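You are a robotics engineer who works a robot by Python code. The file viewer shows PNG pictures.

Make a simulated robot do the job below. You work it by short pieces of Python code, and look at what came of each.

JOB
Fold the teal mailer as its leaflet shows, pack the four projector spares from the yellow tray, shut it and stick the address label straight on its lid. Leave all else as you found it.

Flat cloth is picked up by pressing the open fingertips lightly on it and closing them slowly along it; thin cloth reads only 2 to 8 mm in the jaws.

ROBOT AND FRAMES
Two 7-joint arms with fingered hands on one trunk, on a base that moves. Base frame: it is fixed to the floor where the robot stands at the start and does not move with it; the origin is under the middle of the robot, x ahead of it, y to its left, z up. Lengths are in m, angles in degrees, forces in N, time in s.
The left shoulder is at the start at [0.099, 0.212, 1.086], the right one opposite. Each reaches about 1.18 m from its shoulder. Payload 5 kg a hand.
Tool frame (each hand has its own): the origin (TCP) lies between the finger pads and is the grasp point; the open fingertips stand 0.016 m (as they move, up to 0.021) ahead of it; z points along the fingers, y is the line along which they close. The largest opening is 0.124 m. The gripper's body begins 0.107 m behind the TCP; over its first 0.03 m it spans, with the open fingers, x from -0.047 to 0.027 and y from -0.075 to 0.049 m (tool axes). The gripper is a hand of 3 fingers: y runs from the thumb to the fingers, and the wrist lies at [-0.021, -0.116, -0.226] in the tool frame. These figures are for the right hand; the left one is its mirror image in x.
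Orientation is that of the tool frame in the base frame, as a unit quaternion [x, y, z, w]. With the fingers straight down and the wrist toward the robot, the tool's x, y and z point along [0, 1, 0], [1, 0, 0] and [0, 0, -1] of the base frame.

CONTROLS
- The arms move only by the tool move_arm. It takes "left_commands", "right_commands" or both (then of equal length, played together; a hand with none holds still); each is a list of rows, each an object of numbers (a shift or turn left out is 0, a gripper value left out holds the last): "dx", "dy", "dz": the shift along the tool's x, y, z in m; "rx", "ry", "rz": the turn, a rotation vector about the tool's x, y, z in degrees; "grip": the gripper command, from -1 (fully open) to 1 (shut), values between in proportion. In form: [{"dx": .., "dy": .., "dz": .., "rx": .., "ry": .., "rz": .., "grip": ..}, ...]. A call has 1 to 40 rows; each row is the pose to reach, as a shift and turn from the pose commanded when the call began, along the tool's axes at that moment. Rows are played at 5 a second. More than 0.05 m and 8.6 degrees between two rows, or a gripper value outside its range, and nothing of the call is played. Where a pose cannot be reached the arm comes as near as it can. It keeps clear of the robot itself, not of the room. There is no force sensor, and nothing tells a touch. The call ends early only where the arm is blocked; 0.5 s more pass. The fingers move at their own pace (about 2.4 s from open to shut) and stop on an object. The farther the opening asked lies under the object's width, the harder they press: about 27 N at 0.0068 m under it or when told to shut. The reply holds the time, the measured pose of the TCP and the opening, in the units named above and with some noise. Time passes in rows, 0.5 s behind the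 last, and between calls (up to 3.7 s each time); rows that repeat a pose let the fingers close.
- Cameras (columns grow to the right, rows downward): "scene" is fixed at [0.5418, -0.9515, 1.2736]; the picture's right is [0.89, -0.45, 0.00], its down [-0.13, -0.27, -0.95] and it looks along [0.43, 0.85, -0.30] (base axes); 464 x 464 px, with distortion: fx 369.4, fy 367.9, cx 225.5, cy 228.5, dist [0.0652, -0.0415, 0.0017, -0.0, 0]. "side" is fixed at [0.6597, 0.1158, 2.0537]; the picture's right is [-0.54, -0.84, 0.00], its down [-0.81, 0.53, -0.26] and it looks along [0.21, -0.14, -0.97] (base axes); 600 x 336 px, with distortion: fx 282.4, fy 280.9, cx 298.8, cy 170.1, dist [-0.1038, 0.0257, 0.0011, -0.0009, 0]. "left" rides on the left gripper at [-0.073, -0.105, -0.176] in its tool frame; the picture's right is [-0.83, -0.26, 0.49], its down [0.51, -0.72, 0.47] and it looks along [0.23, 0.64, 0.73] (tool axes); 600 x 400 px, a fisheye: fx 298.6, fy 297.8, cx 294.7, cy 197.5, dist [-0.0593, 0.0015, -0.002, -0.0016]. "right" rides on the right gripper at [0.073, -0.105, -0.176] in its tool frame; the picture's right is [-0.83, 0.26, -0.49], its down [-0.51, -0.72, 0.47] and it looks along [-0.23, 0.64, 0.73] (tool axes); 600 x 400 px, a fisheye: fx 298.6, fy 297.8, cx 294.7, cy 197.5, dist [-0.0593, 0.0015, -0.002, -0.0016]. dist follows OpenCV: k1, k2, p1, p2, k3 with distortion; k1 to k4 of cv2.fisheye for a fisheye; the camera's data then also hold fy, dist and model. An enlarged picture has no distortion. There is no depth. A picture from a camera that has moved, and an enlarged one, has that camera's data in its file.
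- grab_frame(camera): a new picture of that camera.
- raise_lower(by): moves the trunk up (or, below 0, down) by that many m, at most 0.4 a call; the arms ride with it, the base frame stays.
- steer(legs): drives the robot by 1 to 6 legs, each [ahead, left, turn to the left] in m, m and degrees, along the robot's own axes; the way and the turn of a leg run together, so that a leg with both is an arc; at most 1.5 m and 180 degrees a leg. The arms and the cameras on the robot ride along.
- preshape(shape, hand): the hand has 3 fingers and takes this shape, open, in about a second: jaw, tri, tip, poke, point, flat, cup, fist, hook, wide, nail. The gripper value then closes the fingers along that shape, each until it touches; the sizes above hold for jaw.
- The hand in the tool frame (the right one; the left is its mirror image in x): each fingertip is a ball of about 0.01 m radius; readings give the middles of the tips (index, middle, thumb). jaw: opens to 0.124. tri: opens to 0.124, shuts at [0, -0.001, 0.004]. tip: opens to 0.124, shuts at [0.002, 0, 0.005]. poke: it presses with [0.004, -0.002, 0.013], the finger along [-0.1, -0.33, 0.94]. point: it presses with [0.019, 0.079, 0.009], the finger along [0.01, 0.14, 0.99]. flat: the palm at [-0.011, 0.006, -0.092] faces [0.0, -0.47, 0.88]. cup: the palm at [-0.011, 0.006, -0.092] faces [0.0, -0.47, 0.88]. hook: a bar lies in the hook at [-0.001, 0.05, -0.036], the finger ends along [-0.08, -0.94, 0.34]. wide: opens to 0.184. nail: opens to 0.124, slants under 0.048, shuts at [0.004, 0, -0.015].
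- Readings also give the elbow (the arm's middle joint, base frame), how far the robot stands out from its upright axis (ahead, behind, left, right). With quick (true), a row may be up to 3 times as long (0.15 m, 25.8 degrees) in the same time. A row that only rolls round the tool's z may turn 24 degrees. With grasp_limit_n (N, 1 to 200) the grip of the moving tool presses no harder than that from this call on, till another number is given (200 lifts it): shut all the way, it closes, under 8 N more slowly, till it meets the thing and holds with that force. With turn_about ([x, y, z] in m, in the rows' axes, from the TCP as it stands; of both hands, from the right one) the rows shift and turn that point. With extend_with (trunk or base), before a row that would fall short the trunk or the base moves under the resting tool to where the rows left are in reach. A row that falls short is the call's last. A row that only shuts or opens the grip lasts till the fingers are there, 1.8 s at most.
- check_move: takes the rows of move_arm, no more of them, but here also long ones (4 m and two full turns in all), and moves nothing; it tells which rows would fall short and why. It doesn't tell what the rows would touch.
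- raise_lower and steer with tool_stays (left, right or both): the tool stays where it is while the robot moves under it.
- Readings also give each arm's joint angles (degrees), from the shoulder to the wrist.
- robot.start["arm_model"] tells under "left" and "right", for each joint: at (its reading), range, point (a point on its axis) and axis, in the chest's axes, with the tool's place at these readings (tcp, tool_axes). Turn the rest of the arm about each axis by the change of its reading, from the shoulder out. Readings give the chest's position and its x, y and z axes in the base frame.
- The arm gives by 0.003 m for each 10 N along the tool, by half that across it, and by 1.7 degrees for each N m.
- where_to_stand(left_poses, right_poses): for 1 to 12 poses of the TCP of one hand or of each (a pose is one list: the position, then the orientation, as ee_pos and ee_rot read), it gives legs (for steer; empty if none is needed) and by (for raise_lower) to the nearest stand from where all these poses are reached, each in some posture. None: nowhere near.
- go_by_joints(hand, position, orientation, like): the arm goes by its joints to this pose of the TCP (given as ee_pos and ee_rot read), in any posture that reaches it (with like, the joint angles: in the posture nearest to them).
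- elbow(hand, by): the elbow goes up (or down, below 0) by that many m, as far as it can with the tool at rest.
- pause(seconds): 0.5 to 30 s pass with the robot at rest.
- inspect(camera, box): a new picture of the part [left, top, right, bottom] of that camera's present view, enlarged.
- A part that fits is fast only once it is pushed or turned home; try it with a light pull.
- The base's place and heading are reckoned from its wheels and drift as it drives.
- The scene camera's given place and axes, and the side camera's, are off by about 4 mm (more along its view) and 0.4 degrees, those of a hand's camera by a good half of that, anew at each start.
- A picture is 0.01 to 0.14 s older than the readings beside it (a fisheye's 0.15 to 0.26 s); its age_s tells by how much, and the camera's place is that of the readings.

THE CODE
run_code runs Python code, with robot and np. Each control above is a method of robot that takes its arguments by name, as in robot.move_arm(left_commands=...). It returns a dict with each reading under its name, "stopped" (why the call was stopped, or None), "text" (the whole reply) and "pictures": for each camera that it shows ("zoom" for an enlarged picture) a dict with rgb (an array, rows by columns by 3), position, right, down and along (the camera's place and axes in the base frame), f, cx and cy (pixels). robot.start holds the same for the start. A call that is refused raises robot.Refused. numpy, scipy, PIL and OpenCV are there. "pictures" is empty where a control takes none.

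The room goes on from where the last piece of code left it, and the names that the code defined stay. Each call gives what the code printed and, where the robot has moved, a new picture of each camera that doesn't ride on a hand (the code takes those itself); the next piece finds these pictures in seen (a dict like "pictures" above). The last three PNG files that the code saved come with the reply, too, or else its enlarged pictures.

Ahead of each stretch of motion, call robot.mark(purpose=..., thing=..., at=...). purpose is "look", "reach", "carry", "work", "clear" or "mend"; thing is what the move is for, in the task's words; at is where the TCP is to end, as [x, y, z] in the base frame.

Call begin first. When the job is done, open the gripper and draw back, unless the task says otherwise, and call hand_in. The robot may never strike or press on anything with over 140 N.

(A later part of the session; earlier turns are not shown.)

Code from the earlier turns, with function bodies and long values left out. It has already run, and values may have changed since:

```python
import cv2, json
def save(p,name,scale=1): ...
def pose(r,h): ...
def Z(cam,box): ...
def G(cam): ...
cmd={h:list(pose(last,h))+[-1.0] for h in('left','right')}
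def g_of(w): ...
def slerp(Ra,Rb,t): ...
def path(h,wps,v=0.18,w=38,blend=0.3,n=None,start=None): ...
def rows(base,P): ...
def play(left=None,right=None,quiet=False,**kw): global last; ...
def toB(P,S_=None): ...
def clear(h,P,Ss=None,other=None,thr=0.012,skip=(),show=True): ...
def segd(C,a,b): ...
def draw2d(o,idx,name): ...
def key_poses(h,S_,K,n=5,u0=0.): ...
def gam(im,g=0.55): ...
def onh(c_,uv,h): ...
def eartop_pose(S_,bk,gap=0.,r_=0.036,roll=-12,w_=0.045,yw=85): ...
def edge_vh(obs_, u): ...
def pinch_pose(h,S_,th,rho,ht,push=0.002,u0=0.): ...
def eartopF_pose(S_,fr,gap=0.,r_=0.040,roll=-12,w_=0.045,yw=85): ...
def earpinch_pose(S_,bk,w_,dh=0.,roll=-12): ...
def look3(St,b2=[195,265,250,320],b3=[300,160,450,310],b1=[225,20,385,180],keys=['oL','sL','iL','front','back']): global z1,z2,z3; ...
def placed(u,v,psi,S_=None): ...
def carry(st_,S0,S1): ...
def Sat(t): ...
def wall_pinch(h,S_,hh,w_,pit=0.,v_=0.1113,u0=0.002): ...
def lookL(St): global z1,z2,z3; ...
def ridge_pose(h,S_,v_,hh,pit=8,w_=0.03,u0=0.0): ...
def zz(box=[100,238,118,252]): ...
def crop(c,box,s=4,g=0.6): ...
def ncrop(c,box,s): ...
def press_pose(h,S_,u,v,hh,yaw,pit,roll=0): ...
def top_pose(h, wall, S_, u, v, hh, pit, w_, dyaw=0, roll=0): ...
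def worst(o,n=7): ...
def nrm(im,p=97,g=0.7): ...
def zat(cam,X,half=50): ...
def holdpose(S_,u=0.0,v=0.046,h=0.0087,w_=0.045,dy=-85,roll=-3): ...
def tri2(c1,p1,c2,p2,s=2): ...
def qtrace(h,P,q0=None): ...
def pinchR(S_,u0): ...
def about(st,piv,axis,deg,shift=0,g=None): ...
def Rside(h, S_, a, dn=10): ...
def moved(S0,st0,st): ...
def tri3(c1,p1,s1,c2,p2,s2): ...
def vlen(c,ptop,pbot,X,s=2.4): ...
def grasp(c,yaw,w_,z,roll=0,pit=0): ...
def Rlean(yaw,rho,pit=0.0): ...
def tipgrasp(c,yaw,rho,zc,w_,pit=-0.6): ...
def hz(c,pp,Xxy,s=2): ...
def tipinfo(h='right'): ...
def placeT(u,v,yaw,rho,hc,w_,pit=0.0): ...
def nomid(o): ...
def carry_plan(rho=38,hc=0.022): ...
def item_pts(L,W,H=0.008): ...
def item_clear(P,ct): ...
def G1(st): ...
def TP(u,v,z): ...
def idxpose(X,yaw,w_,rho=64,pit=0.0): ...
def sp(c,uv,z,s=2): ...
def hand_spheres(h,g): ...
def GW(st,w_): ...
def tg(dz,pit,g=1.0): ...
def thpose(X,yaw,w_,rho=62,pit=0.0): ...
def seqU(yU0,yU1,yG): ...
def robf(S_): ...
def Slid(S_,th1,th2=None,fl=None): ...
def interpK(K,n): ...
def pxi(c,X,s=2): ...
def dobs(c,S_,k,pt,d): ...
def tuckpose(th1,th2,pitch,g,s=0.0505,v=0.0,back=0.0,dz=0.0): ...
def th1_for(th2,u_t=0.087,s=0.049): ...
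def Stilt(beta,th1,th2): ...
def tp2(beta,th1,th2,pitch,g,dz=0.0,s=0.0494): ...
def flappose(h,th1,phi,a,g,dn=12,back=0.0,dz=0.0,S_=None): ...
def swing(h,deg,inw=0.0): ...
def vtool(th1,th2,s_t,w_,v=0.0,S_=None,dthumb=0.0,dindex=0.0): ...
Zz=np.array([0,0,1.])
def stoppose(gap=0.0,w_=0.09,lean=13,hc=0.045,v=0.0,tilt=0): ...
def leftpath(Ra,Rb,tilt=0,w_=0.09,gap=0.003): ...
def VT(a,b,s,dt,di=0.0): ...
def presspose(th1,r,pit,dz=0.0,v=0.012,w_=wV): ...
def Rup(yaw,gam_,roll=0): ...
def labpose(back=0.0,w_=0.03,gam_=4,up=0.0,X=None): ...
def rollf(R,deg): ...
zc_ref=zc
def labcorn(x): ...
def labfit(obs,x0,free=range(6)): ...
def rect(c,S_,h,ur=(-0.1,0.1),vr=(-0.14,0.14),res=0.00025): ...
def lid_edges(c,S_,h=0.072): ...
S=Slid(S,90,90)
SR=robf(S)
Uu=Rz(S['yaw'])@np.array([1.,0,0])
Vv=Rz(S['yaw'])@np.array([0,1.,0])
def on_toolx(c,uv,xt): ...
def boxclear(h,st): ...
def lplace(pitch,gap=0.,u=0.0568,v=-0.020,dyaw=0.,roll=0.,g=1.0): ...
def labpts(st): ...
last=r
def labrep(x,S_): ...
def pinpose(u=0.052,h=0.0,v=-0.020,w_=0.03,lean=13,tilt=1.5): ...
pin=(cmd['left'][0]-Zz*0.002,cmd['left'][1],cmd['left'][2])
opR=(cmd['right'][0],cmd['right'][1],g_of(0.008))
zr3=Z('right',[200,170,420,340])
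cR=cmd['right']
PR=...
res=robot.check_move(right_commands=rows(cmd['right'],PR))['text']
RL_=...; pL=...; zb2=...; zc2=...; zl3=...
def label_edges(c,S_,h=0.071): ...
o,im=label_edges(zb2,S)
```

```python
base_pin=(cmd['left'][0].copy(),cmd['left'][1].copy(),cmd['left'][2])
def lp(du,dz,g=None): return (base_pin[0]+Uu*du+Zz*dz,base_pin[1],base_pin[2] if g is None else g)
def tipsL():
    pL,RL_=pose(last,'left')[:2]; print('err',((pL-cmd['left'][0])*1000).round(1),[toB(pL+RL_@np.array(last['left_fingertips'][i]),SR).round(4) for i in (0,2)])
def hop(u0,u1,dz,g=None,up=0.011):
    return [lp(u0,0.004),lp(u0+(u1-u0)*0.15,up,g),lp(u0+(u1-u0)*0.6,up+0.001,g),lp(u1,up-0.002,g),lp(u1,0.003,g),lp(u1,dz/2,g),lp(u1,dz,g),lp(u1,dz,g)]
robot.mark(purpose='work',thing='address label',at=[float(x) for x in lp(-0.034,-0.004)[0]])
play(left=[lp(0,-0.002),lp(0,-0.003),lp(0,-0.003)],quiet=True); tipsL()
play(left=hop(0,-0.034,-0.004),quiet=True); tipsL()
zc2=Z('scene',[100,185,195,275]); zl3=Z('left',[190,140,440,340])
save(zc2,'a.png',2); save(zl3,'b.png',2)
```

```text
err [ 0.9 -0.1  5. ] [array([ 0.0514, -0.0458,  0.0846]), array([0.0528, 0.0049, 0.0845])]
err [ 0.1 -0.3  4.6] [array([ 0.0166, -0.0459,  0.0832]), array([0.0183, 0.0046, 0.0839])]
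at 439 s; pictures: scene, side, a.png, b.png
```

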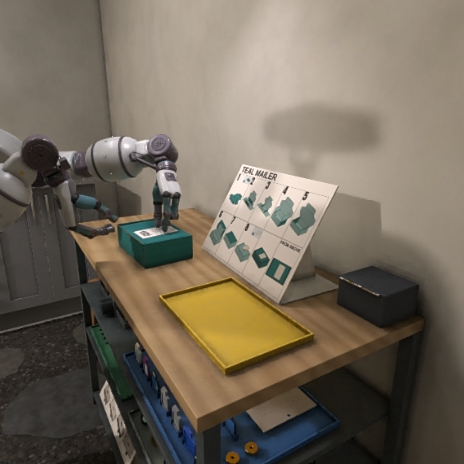

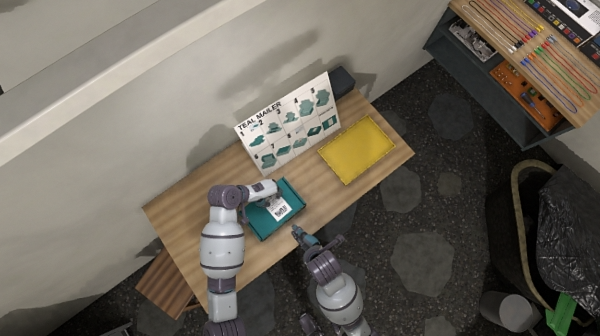

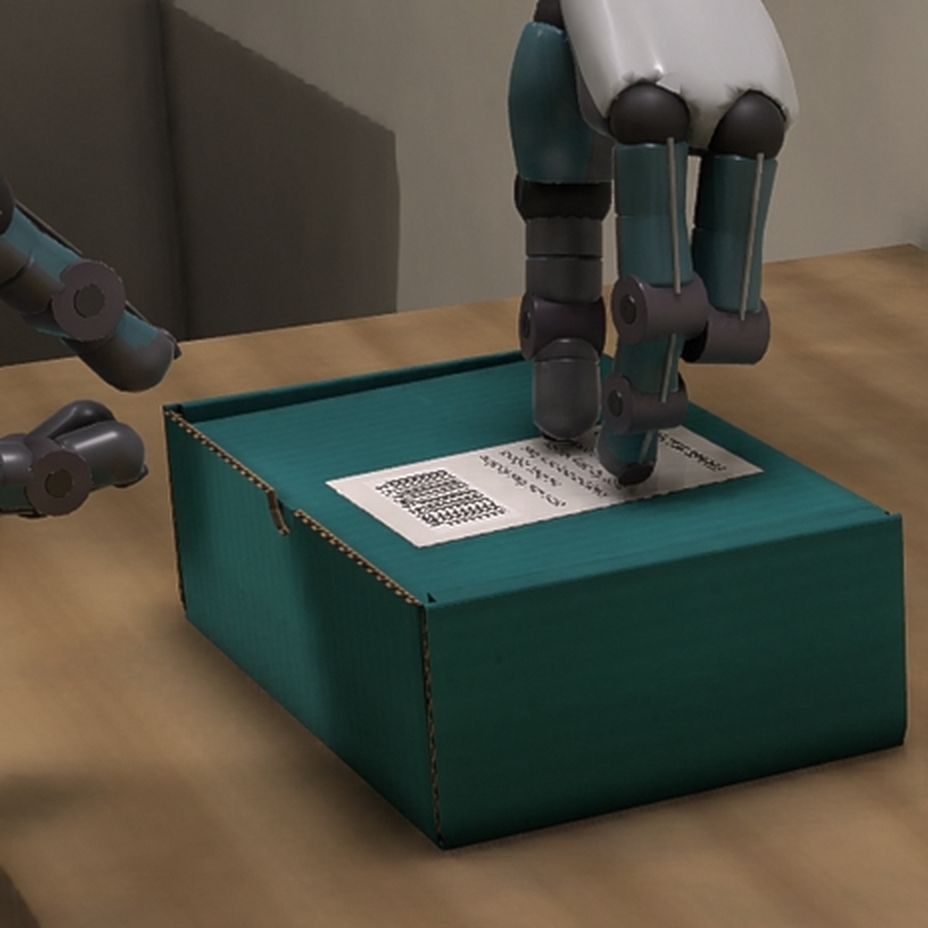

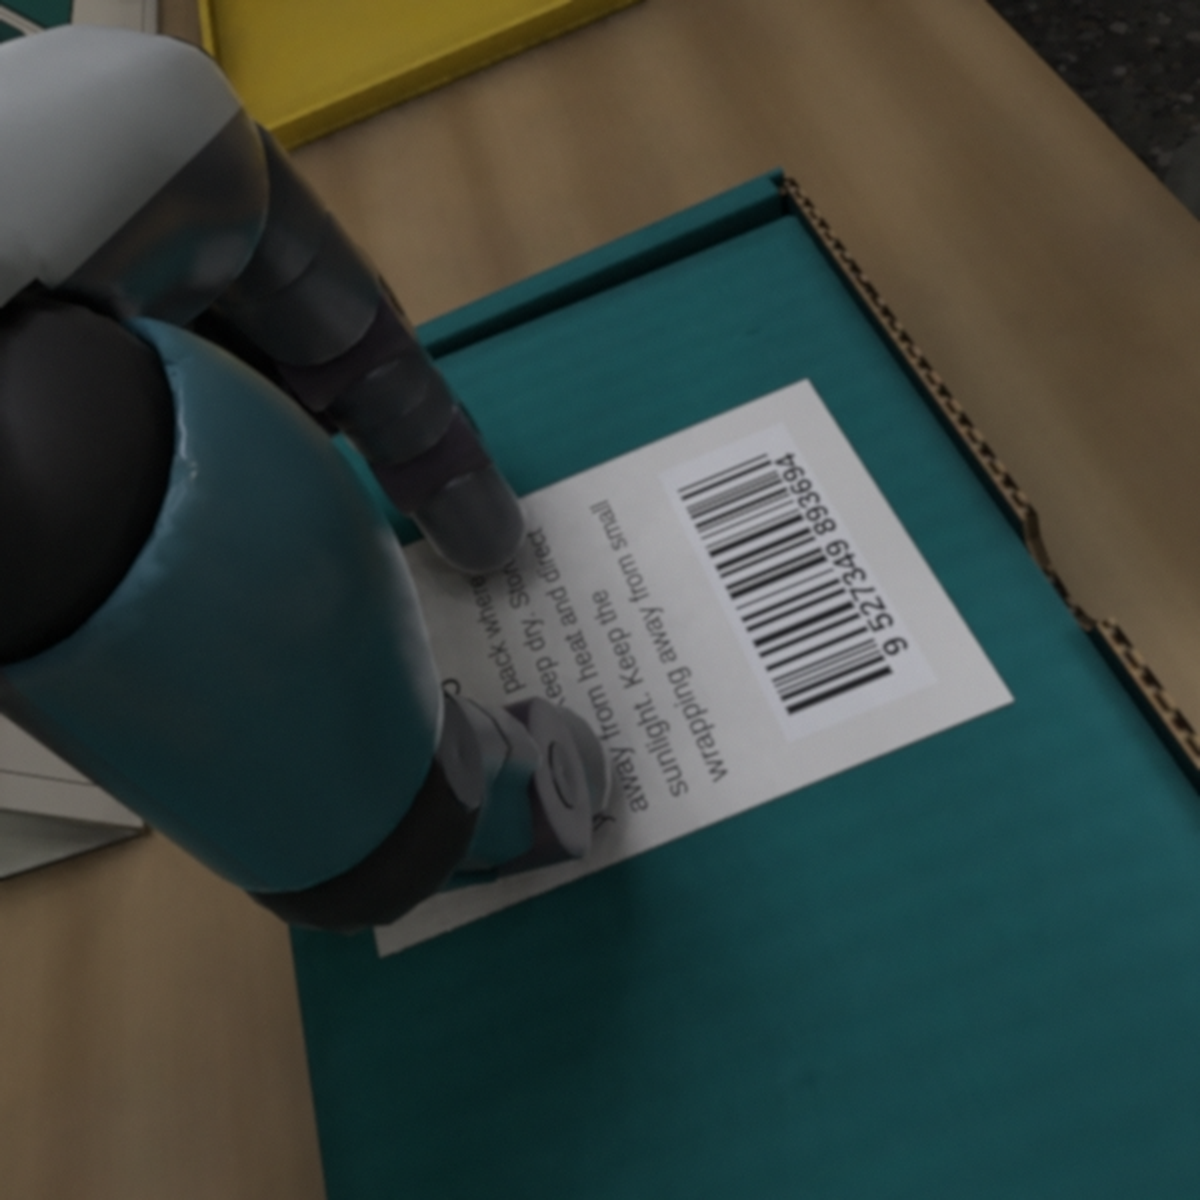

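```python
P1=hop(-0.034,-0.068,-0.005); P2=hop(-0.068,-0.100,-0.006)
gs=g_of(0.004)
P3=[lp(-0.100,0.003),lp(-0.096,0.011),lp(-0.086,0.014,gs),lp(-0.072,0.014,gs),lp(-0.059,0.013,gs),lp(-0.052,0.009,gs),lp(-0.052,0.003,gs),lp(-0.052,-0.002,gs),lp(-0.052,-0.0045,gs),lp(-0.052,-0.0045,gs)]
o=clear('left',P1+P2+P3,None,[cmd['right']],thr=0.04)
if min([v[0] for k,v in o.items() if k[0]=='other']+[1])>0.02:
    robot.mark(purpose='work',thing='address label',at=[float(x) for x in P3[-1][0]])
    play(left=P1,quiet=True); tipsL()
    play(left=P2,quiet=True); tipsL()
    zc2=Z('scene',[100,185,195,275]); save(zc2,'a.png',2)
    play(left=P3,quiet=True); tipsL()
    zc3=Z('scene',[100,185,195,275]); save(zc3,'b.png',2)
```

```text
left 26 rows: 
err [-0.2 -1.3  6.3] [array([-0.0178, -0.0469,  0.0839]), array([-0.0168,  0.0041,  0.0836])]
err [ 0.7 -0.6  6.5] [array([-0.0488, -0.0463,  0.0832]), array([-0.0478,  0.0047,  0.0828])]
err [-0.1  0.9  5.3] [array([-0.0036, -0.0319,  0.0845]), array([ 0.    , -0.0084,  0.0836])]
at 445 s; pictures: scene, side, a.png, b.png
```

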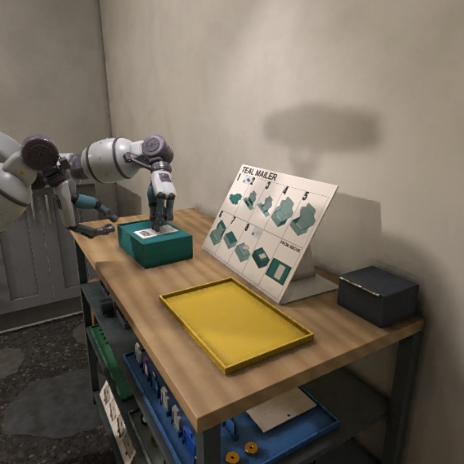

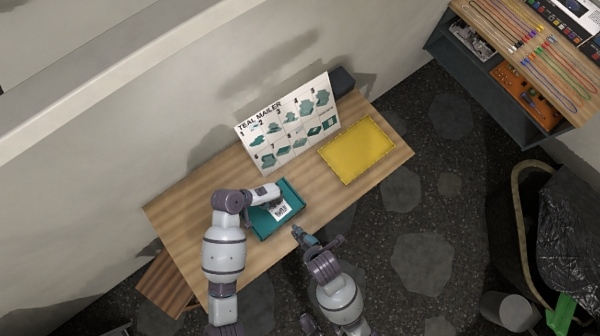

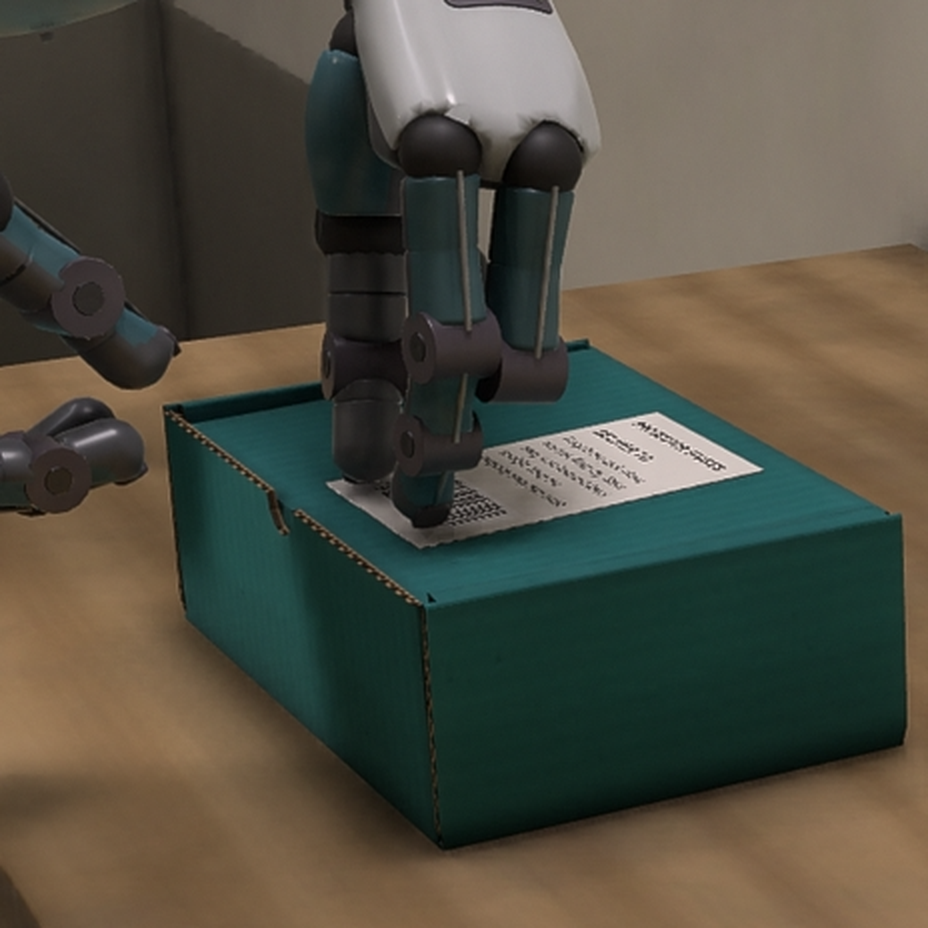

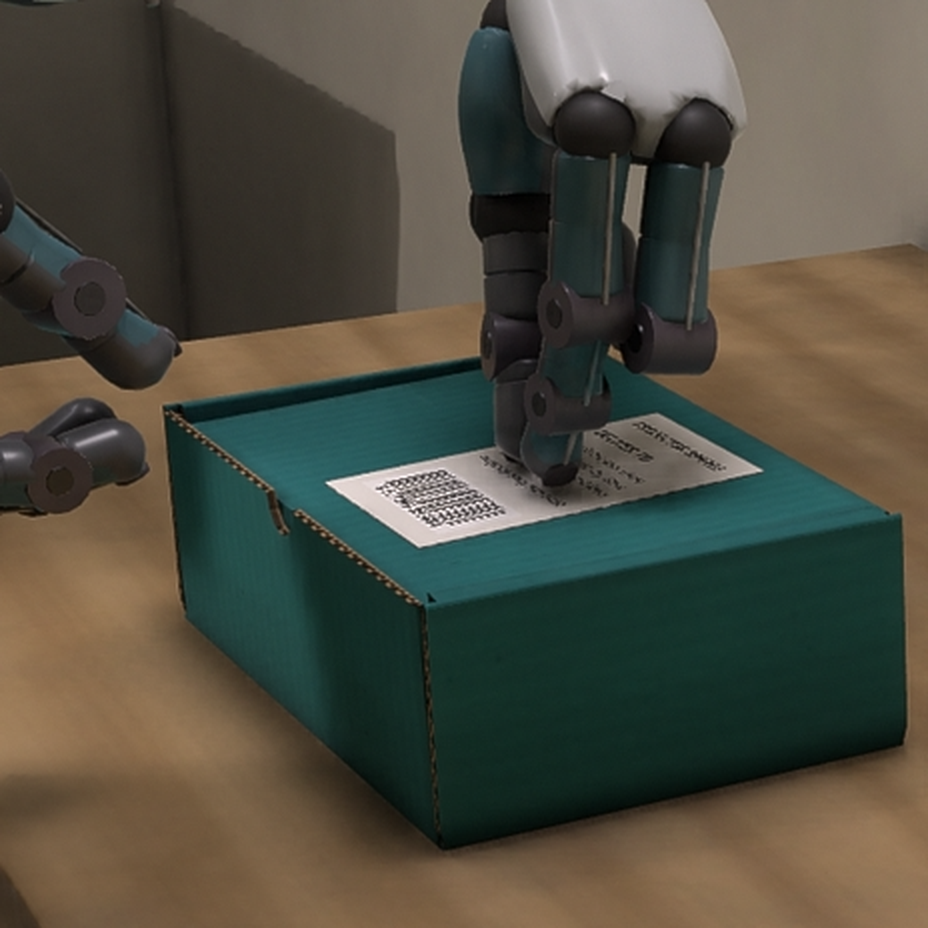

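```python
zl_a=Z('left',[190,140,440,340])
b_=lp(-0.052,-0.0008,gs)
P4=[lp(-0.052,-0.002,gs),b_,b_]+[(b_[0]+Vv*a,b_[1],gs) for a in (0.002,0.004,0.006,0.007)]
robot.mark(purpose='work',thing='address label',at=[float(x) for x in P4[-1][0]])
play(left=P4,quiet=True); tipsL(); print(last['left_fingertips'])
zc4=Z('scene',[100,185,195,275]); save(zc4,'a.png',2)
zl_b=Z('left',[190,140,440,340]); save(zl_b,'b.png',2)
d_=np.clip(128+2*(zc4['rgb'].astype(int)-zc3['rgb'].astype(int)),0,255).astype(np.uint8); save(d_,'c.png',2)
```

```text
err [-0.4 -0.3  1.4] [array([-0.004 , -0.0261,  0.0843]), array([-0.0004, -0.0026,  0.0834])]
[[-0.0037, 0.0122, 0.0046], [0.0128, -0.0028, -0.0559], [-0.0001, -0.0113, 0.004]]
at 447 s; pictures: scene, side, a.png, b.png, c.png
```

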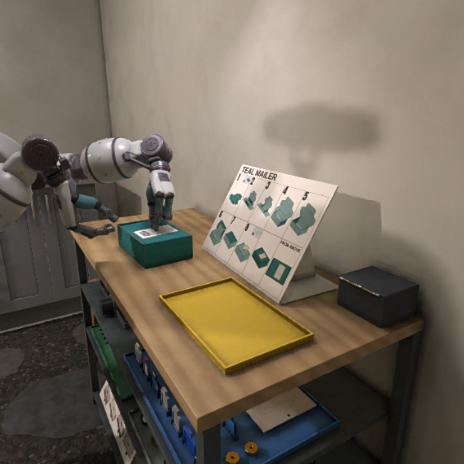

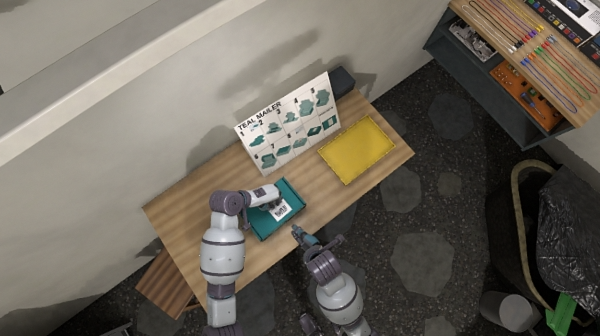

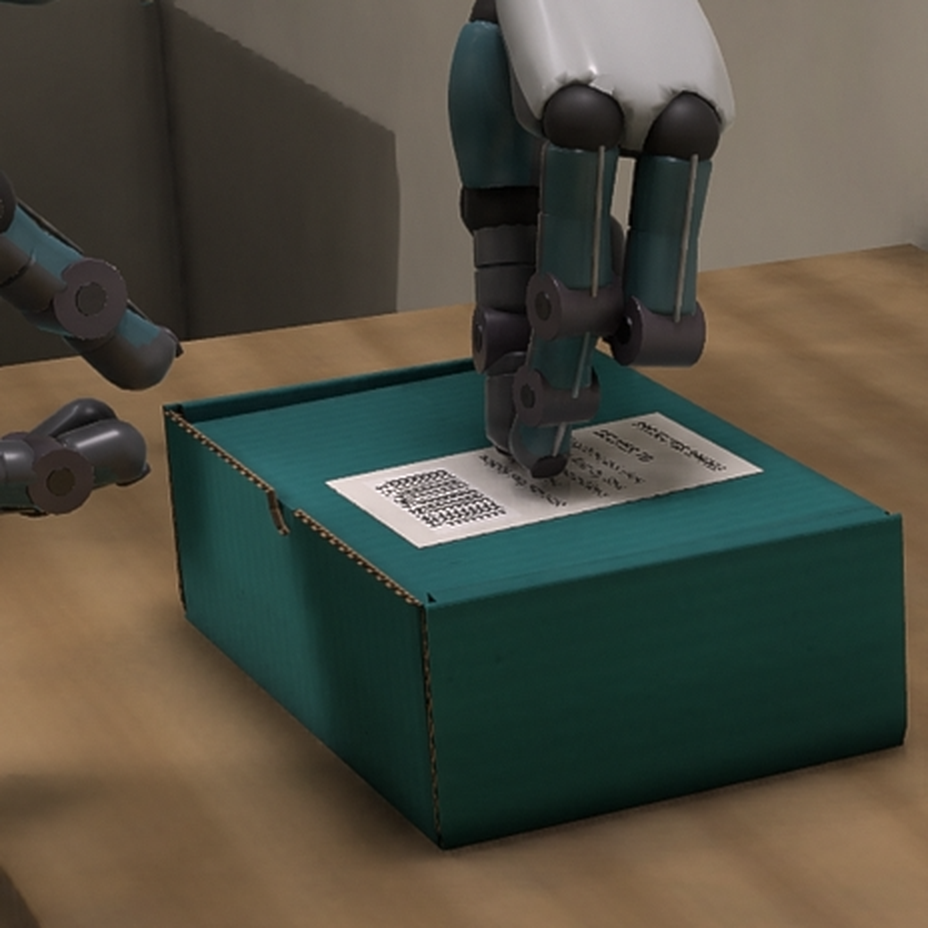

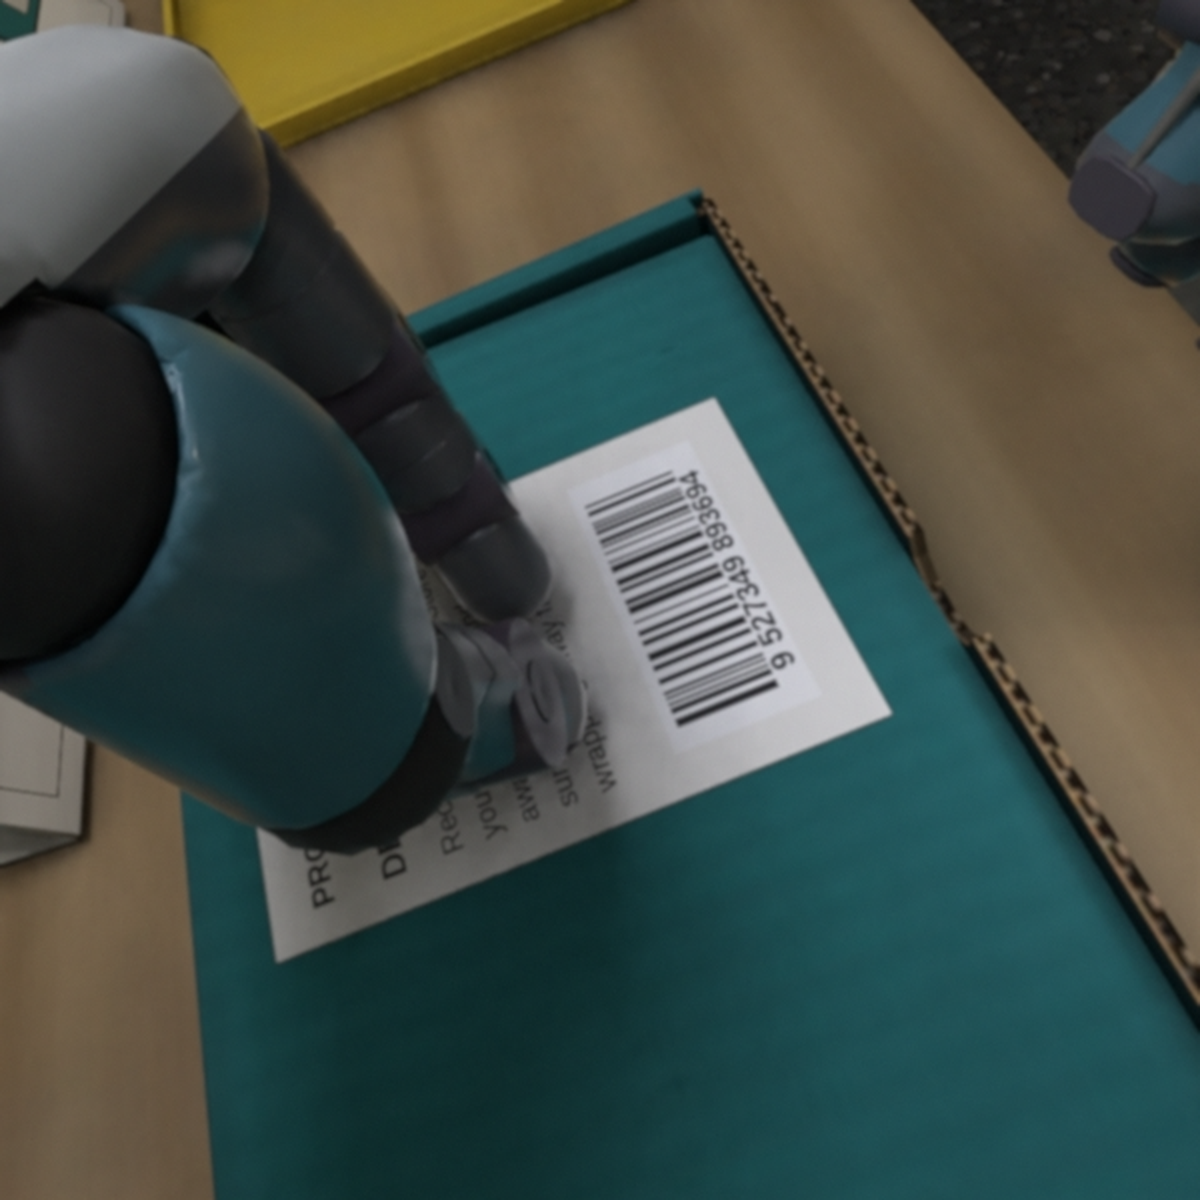

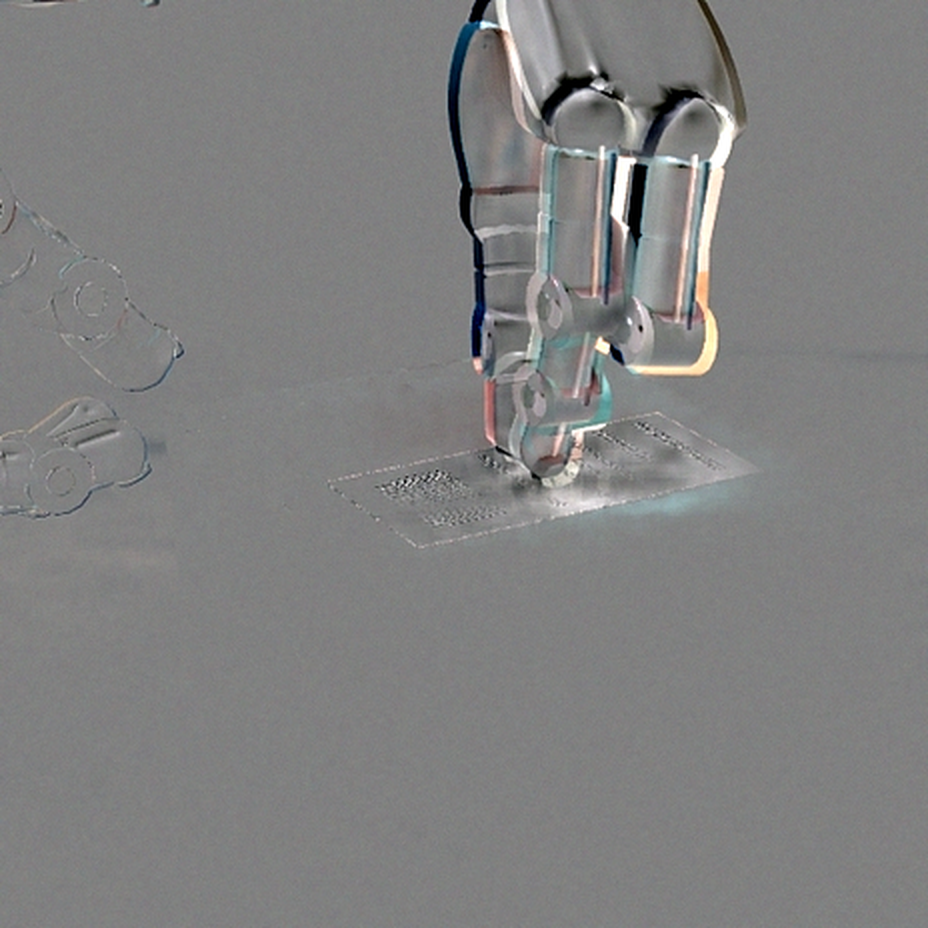

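```python
cL=cmd['left']; cR=cmd['right']
endL=(np.array([0.74,0.34,1.10]),cL[1],-1.0); endR=(np.array([0.69,-0.14,1.10]),cR[1],-1.0)
PL=path('left',[(cL[0]+Zz*0.05,cL[1],0.7),endL],n=14,blend=0.4)
PR=path('right',[(cR[0]+np.array([-0.005,-0.05,0.06]),cR[1],0.4),endR],n=14,blend=0.45)
clear('left',PL[2:],SR,PR[2:],thr=0.02); clear('right',PR,SR,PL,thr=0.03)
res=robot.check_move(left_commands=rows(cmd['left'],PL),right_commands=rows(cmd['right'],PR))['text']; print(res)
print(qtrace('right',PR)[0][::3].round(0))
```

```text
left 12 rows: 
right 14 rows: 
right hand would fall short: row 5, 6, 7, 8, 9, 10, 11, 12, 13, 14 (row 5: joint 2, 6 at its end (1 is at the shoulder); short by 0.007 m and 0.0 degrees; another posture of the arm reaches the last pose; with extend_with the robot looks for a place from which the rows are in reach)
left fingertips at the last pose, as now bent (base frame): [[0.738, 0.328, 1.098], [0.765, 0.348, 1.153], [0.738, 0.353, 1.098]]
right fingertips at the last pose, as now bent (base frame): [[0.689, -0.149, 1.087], [0.686, -0.124, 1.087], [0.699, -0.138, 1.112]]
[[  12.  -14.    1.  131.   -9. -108.  165.]
 [  19.  -21.   12.  134.  -14. -115.  151.]
 [  24.  -23.   21.  136.  -15. -115.  141.]
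 [  29.  -23.   30.  136.  -16. -115.  133.]
 [  36.  -23.   39.  135.  -19. -115.  123.]]
at 447 s; pictures: scene, side
```

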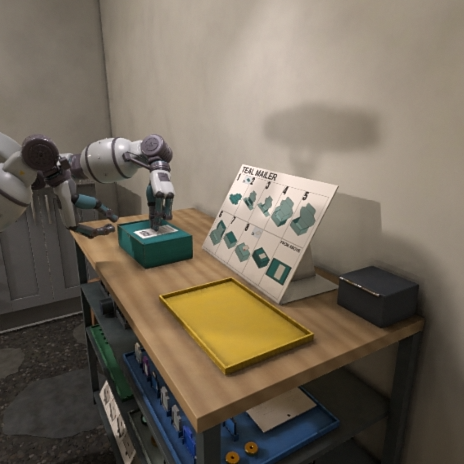

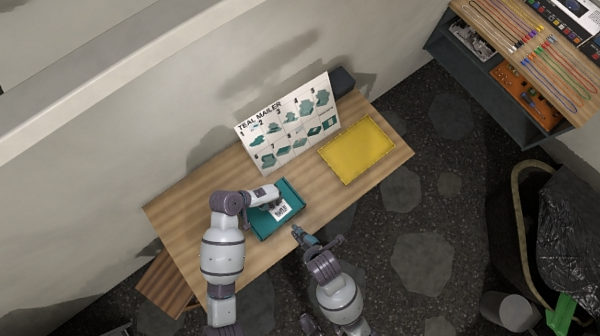

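```python
endR=(np.array([0.70,-0.13,1.09]),Rup(-3,2),-1.0)
PR=path('right',[(cR[0]+np.array([-0.003,-0.05,0.055]),slerp(cR[1],endR[1],0.45),0.4),endR],n=14,blend=0.45)
oL=clear('left',PL[2:],SR,PR[2:],thr=0.02); oR=clear('right',PR,SR,PL,thr=0.03)
res=robot.check_move(left_commands=rows(cmd['left'],PL),right_commands=rows(cmd['right'],PR))['text']; print(res)
print(qtrace('right',PR)[0][::3].round(0))
if 'short' not in res and not oL and not oR:
    robot.mark(purpose='clear',thing='teal mailer',at=[float(x) for x in endL[0]])
    play(left=PL,right=PR)
    zc5=Z('scene',[100,185,195,275]); zb5=Z('side',[235,170,310,245])
    save(zc5,'a.png',2); save(zb5,'b.png',2)
    o,im=label_edges(zb5,S); print(o); save(im,'c.png')
    e,_=lid_edges(zb5,S); print({k:(round(np.degrees(v[0]),2),round(v[1],4)) for k,v in e.items()})
```

```text
left 12 rows: 
right 14 rows: 
every row is in reach
left fingertips at the last pose, as now bent (base frame): [[0.738, 0.328, 1.098], [0.765, 0.348, 1.153], [0.738, 0.353, 1.098]]
right fingertips at the last pose, as now bent (base frame): [[0.703, -0.139, 1.077], [0.705, -0.114, 1.077], [0.703, -0.13, 1.105]]
[[  10.  -14.    1.  131.   -9. -105.  165.]
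 [  10.  -15.    6.  137.   -7.  -99.  163.]
 [  10.  -13.   12.  139.   -1.  -97.  162.]
 [  11.  -11.   19.  139.    5.  -95.  160.]
 [  13.   -8.   25.  139.   11.  -93.  159.]]
t 449.9 rows 14
left pos [0.7388 0.3388 1.1012] err mm [-1.2 -1.2  1.2] deg [-0.3 -0.2  0. ] w 0.0609 q [52.9, 29.8, -29.4, 99.7, 86.6, -99.0, -29.5] 
   tips [[0.0009, 0.0422, 0.0041], [0.0128, -0.0028, -0.0559], [-0.0001, -0.0426, 0.0035]]
right pos [ 0.6995 -0.1296  1.0902] err mm [-0.5  0.4  0.2] deg [-0.   0.1  0.3] w 0.0787 q [8.4, 2.0, 20.5, 139.4, 15.0, -90.4, 170.0] 
   tips [[0.0093, 0.05, 0.0047], [-0.0169, 0.0503, 0.0048], [0.0004, -0.0495, 0.004]]
{'left': (np.float64(0.9), np.float64(0.0183)), 'right': (np.float64(0.77), np.float64(-0.0578)), 'near': (np.float64(0.95), np.float64(-0.0565))}
{'back': (np.float64(0.06), np.float64(0.0728)), 'left': (np.float64(-0.01), np.float64(0.1065)), 'right': (np.float64(-0.45), np.float64(-0.1066))}
at 450 s; pictures: scene, side, a.png, b.png, c.png
```

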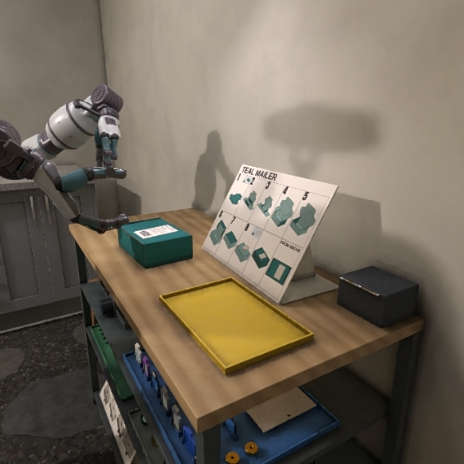

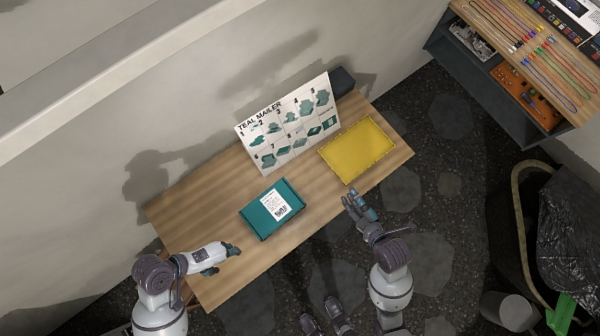

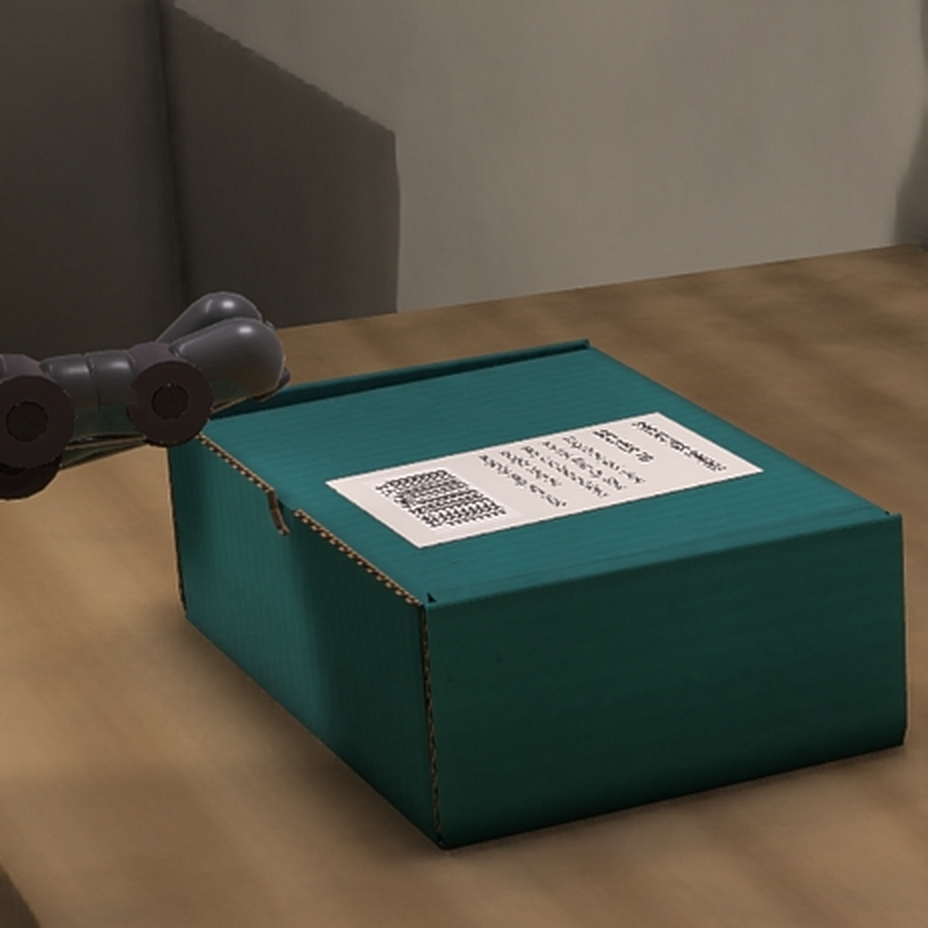

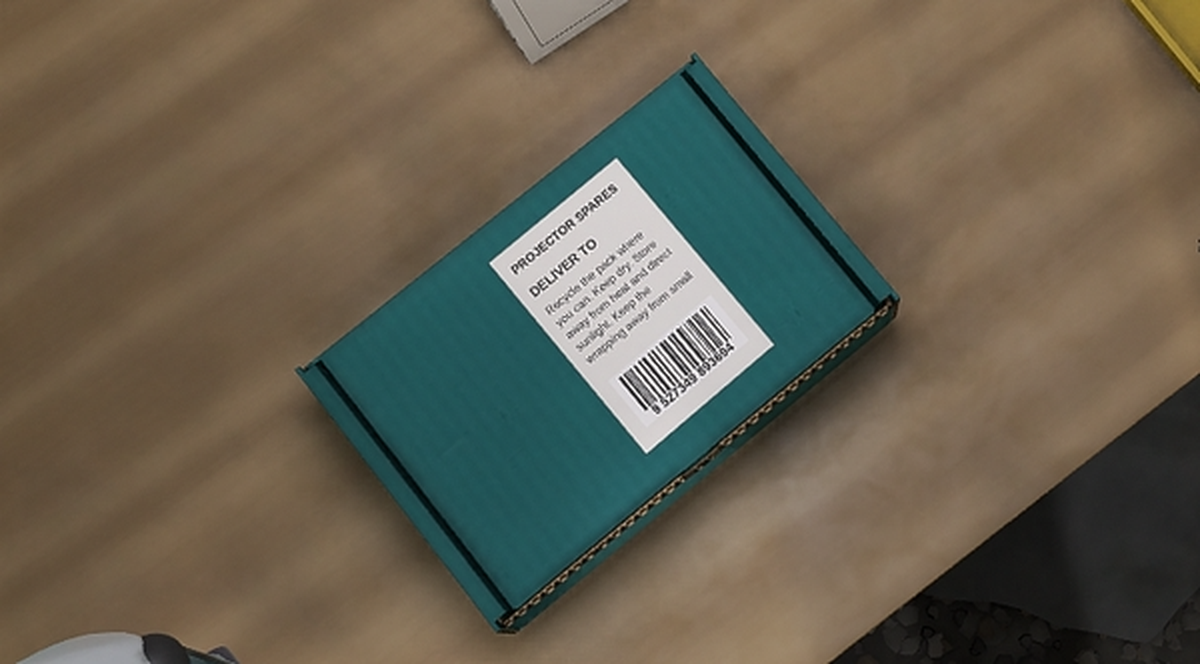

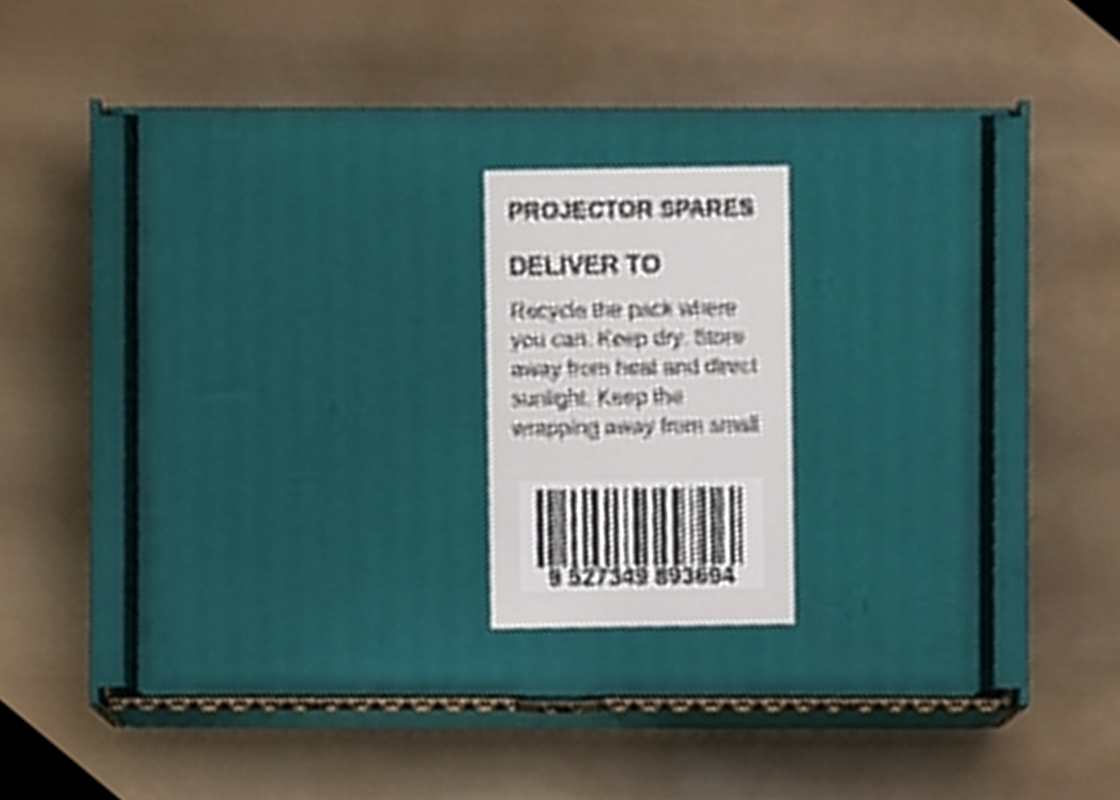

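```python
c1=G('scene'); c2=G('side'); sp0=robot.start['pictures']
save(np.hstack([sp0['scene']['rgb'],c1['rgb']]),'a.png',1.6); save(np.vstack([sp0['side']['rgb'],c2['rgb']]),'b.png',1.8)
```

```text
at 452 s; pictures: a.png, b.png
```

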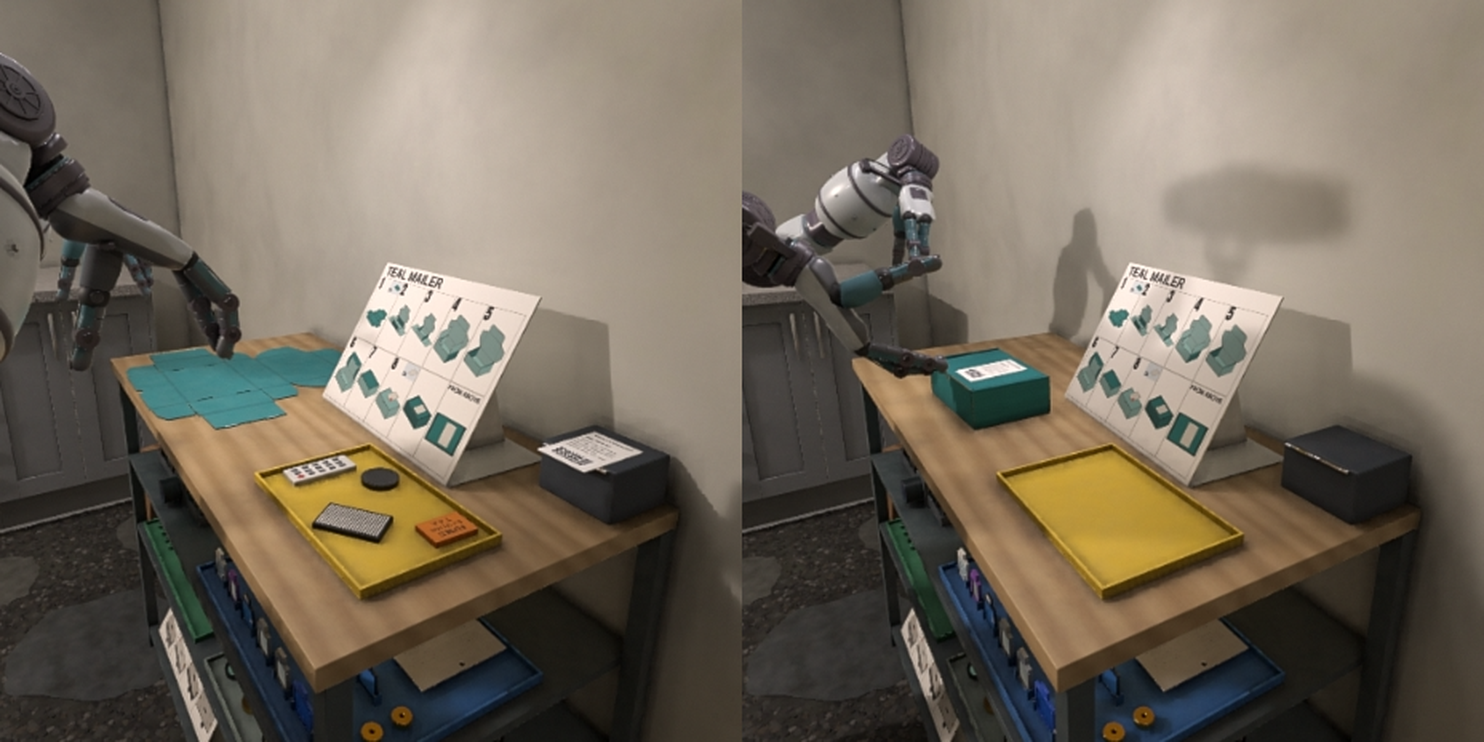

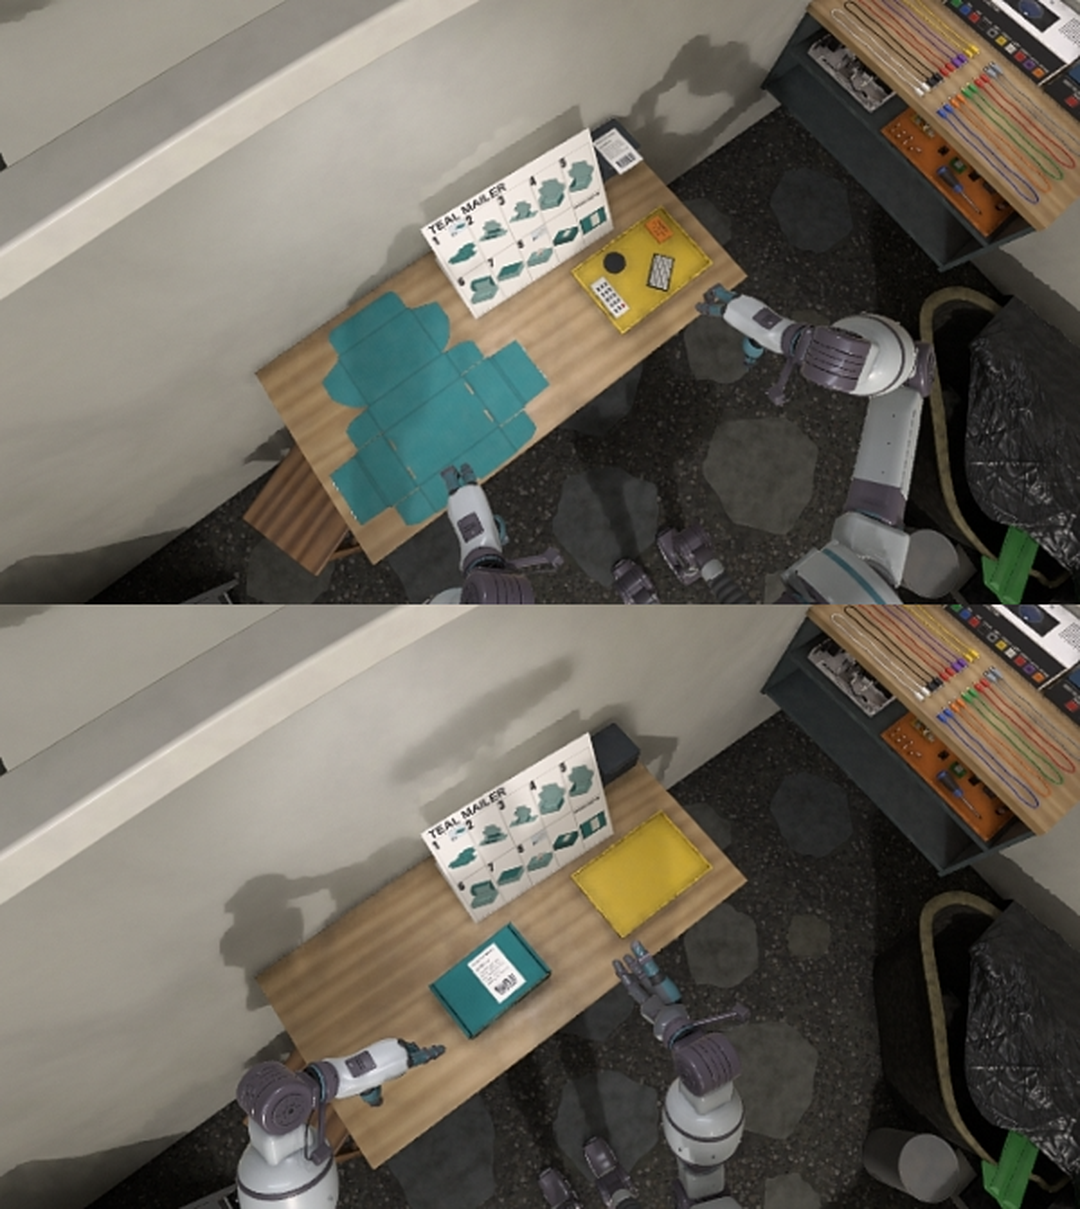

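Request:
hand_in()

```text
Handed in.
```

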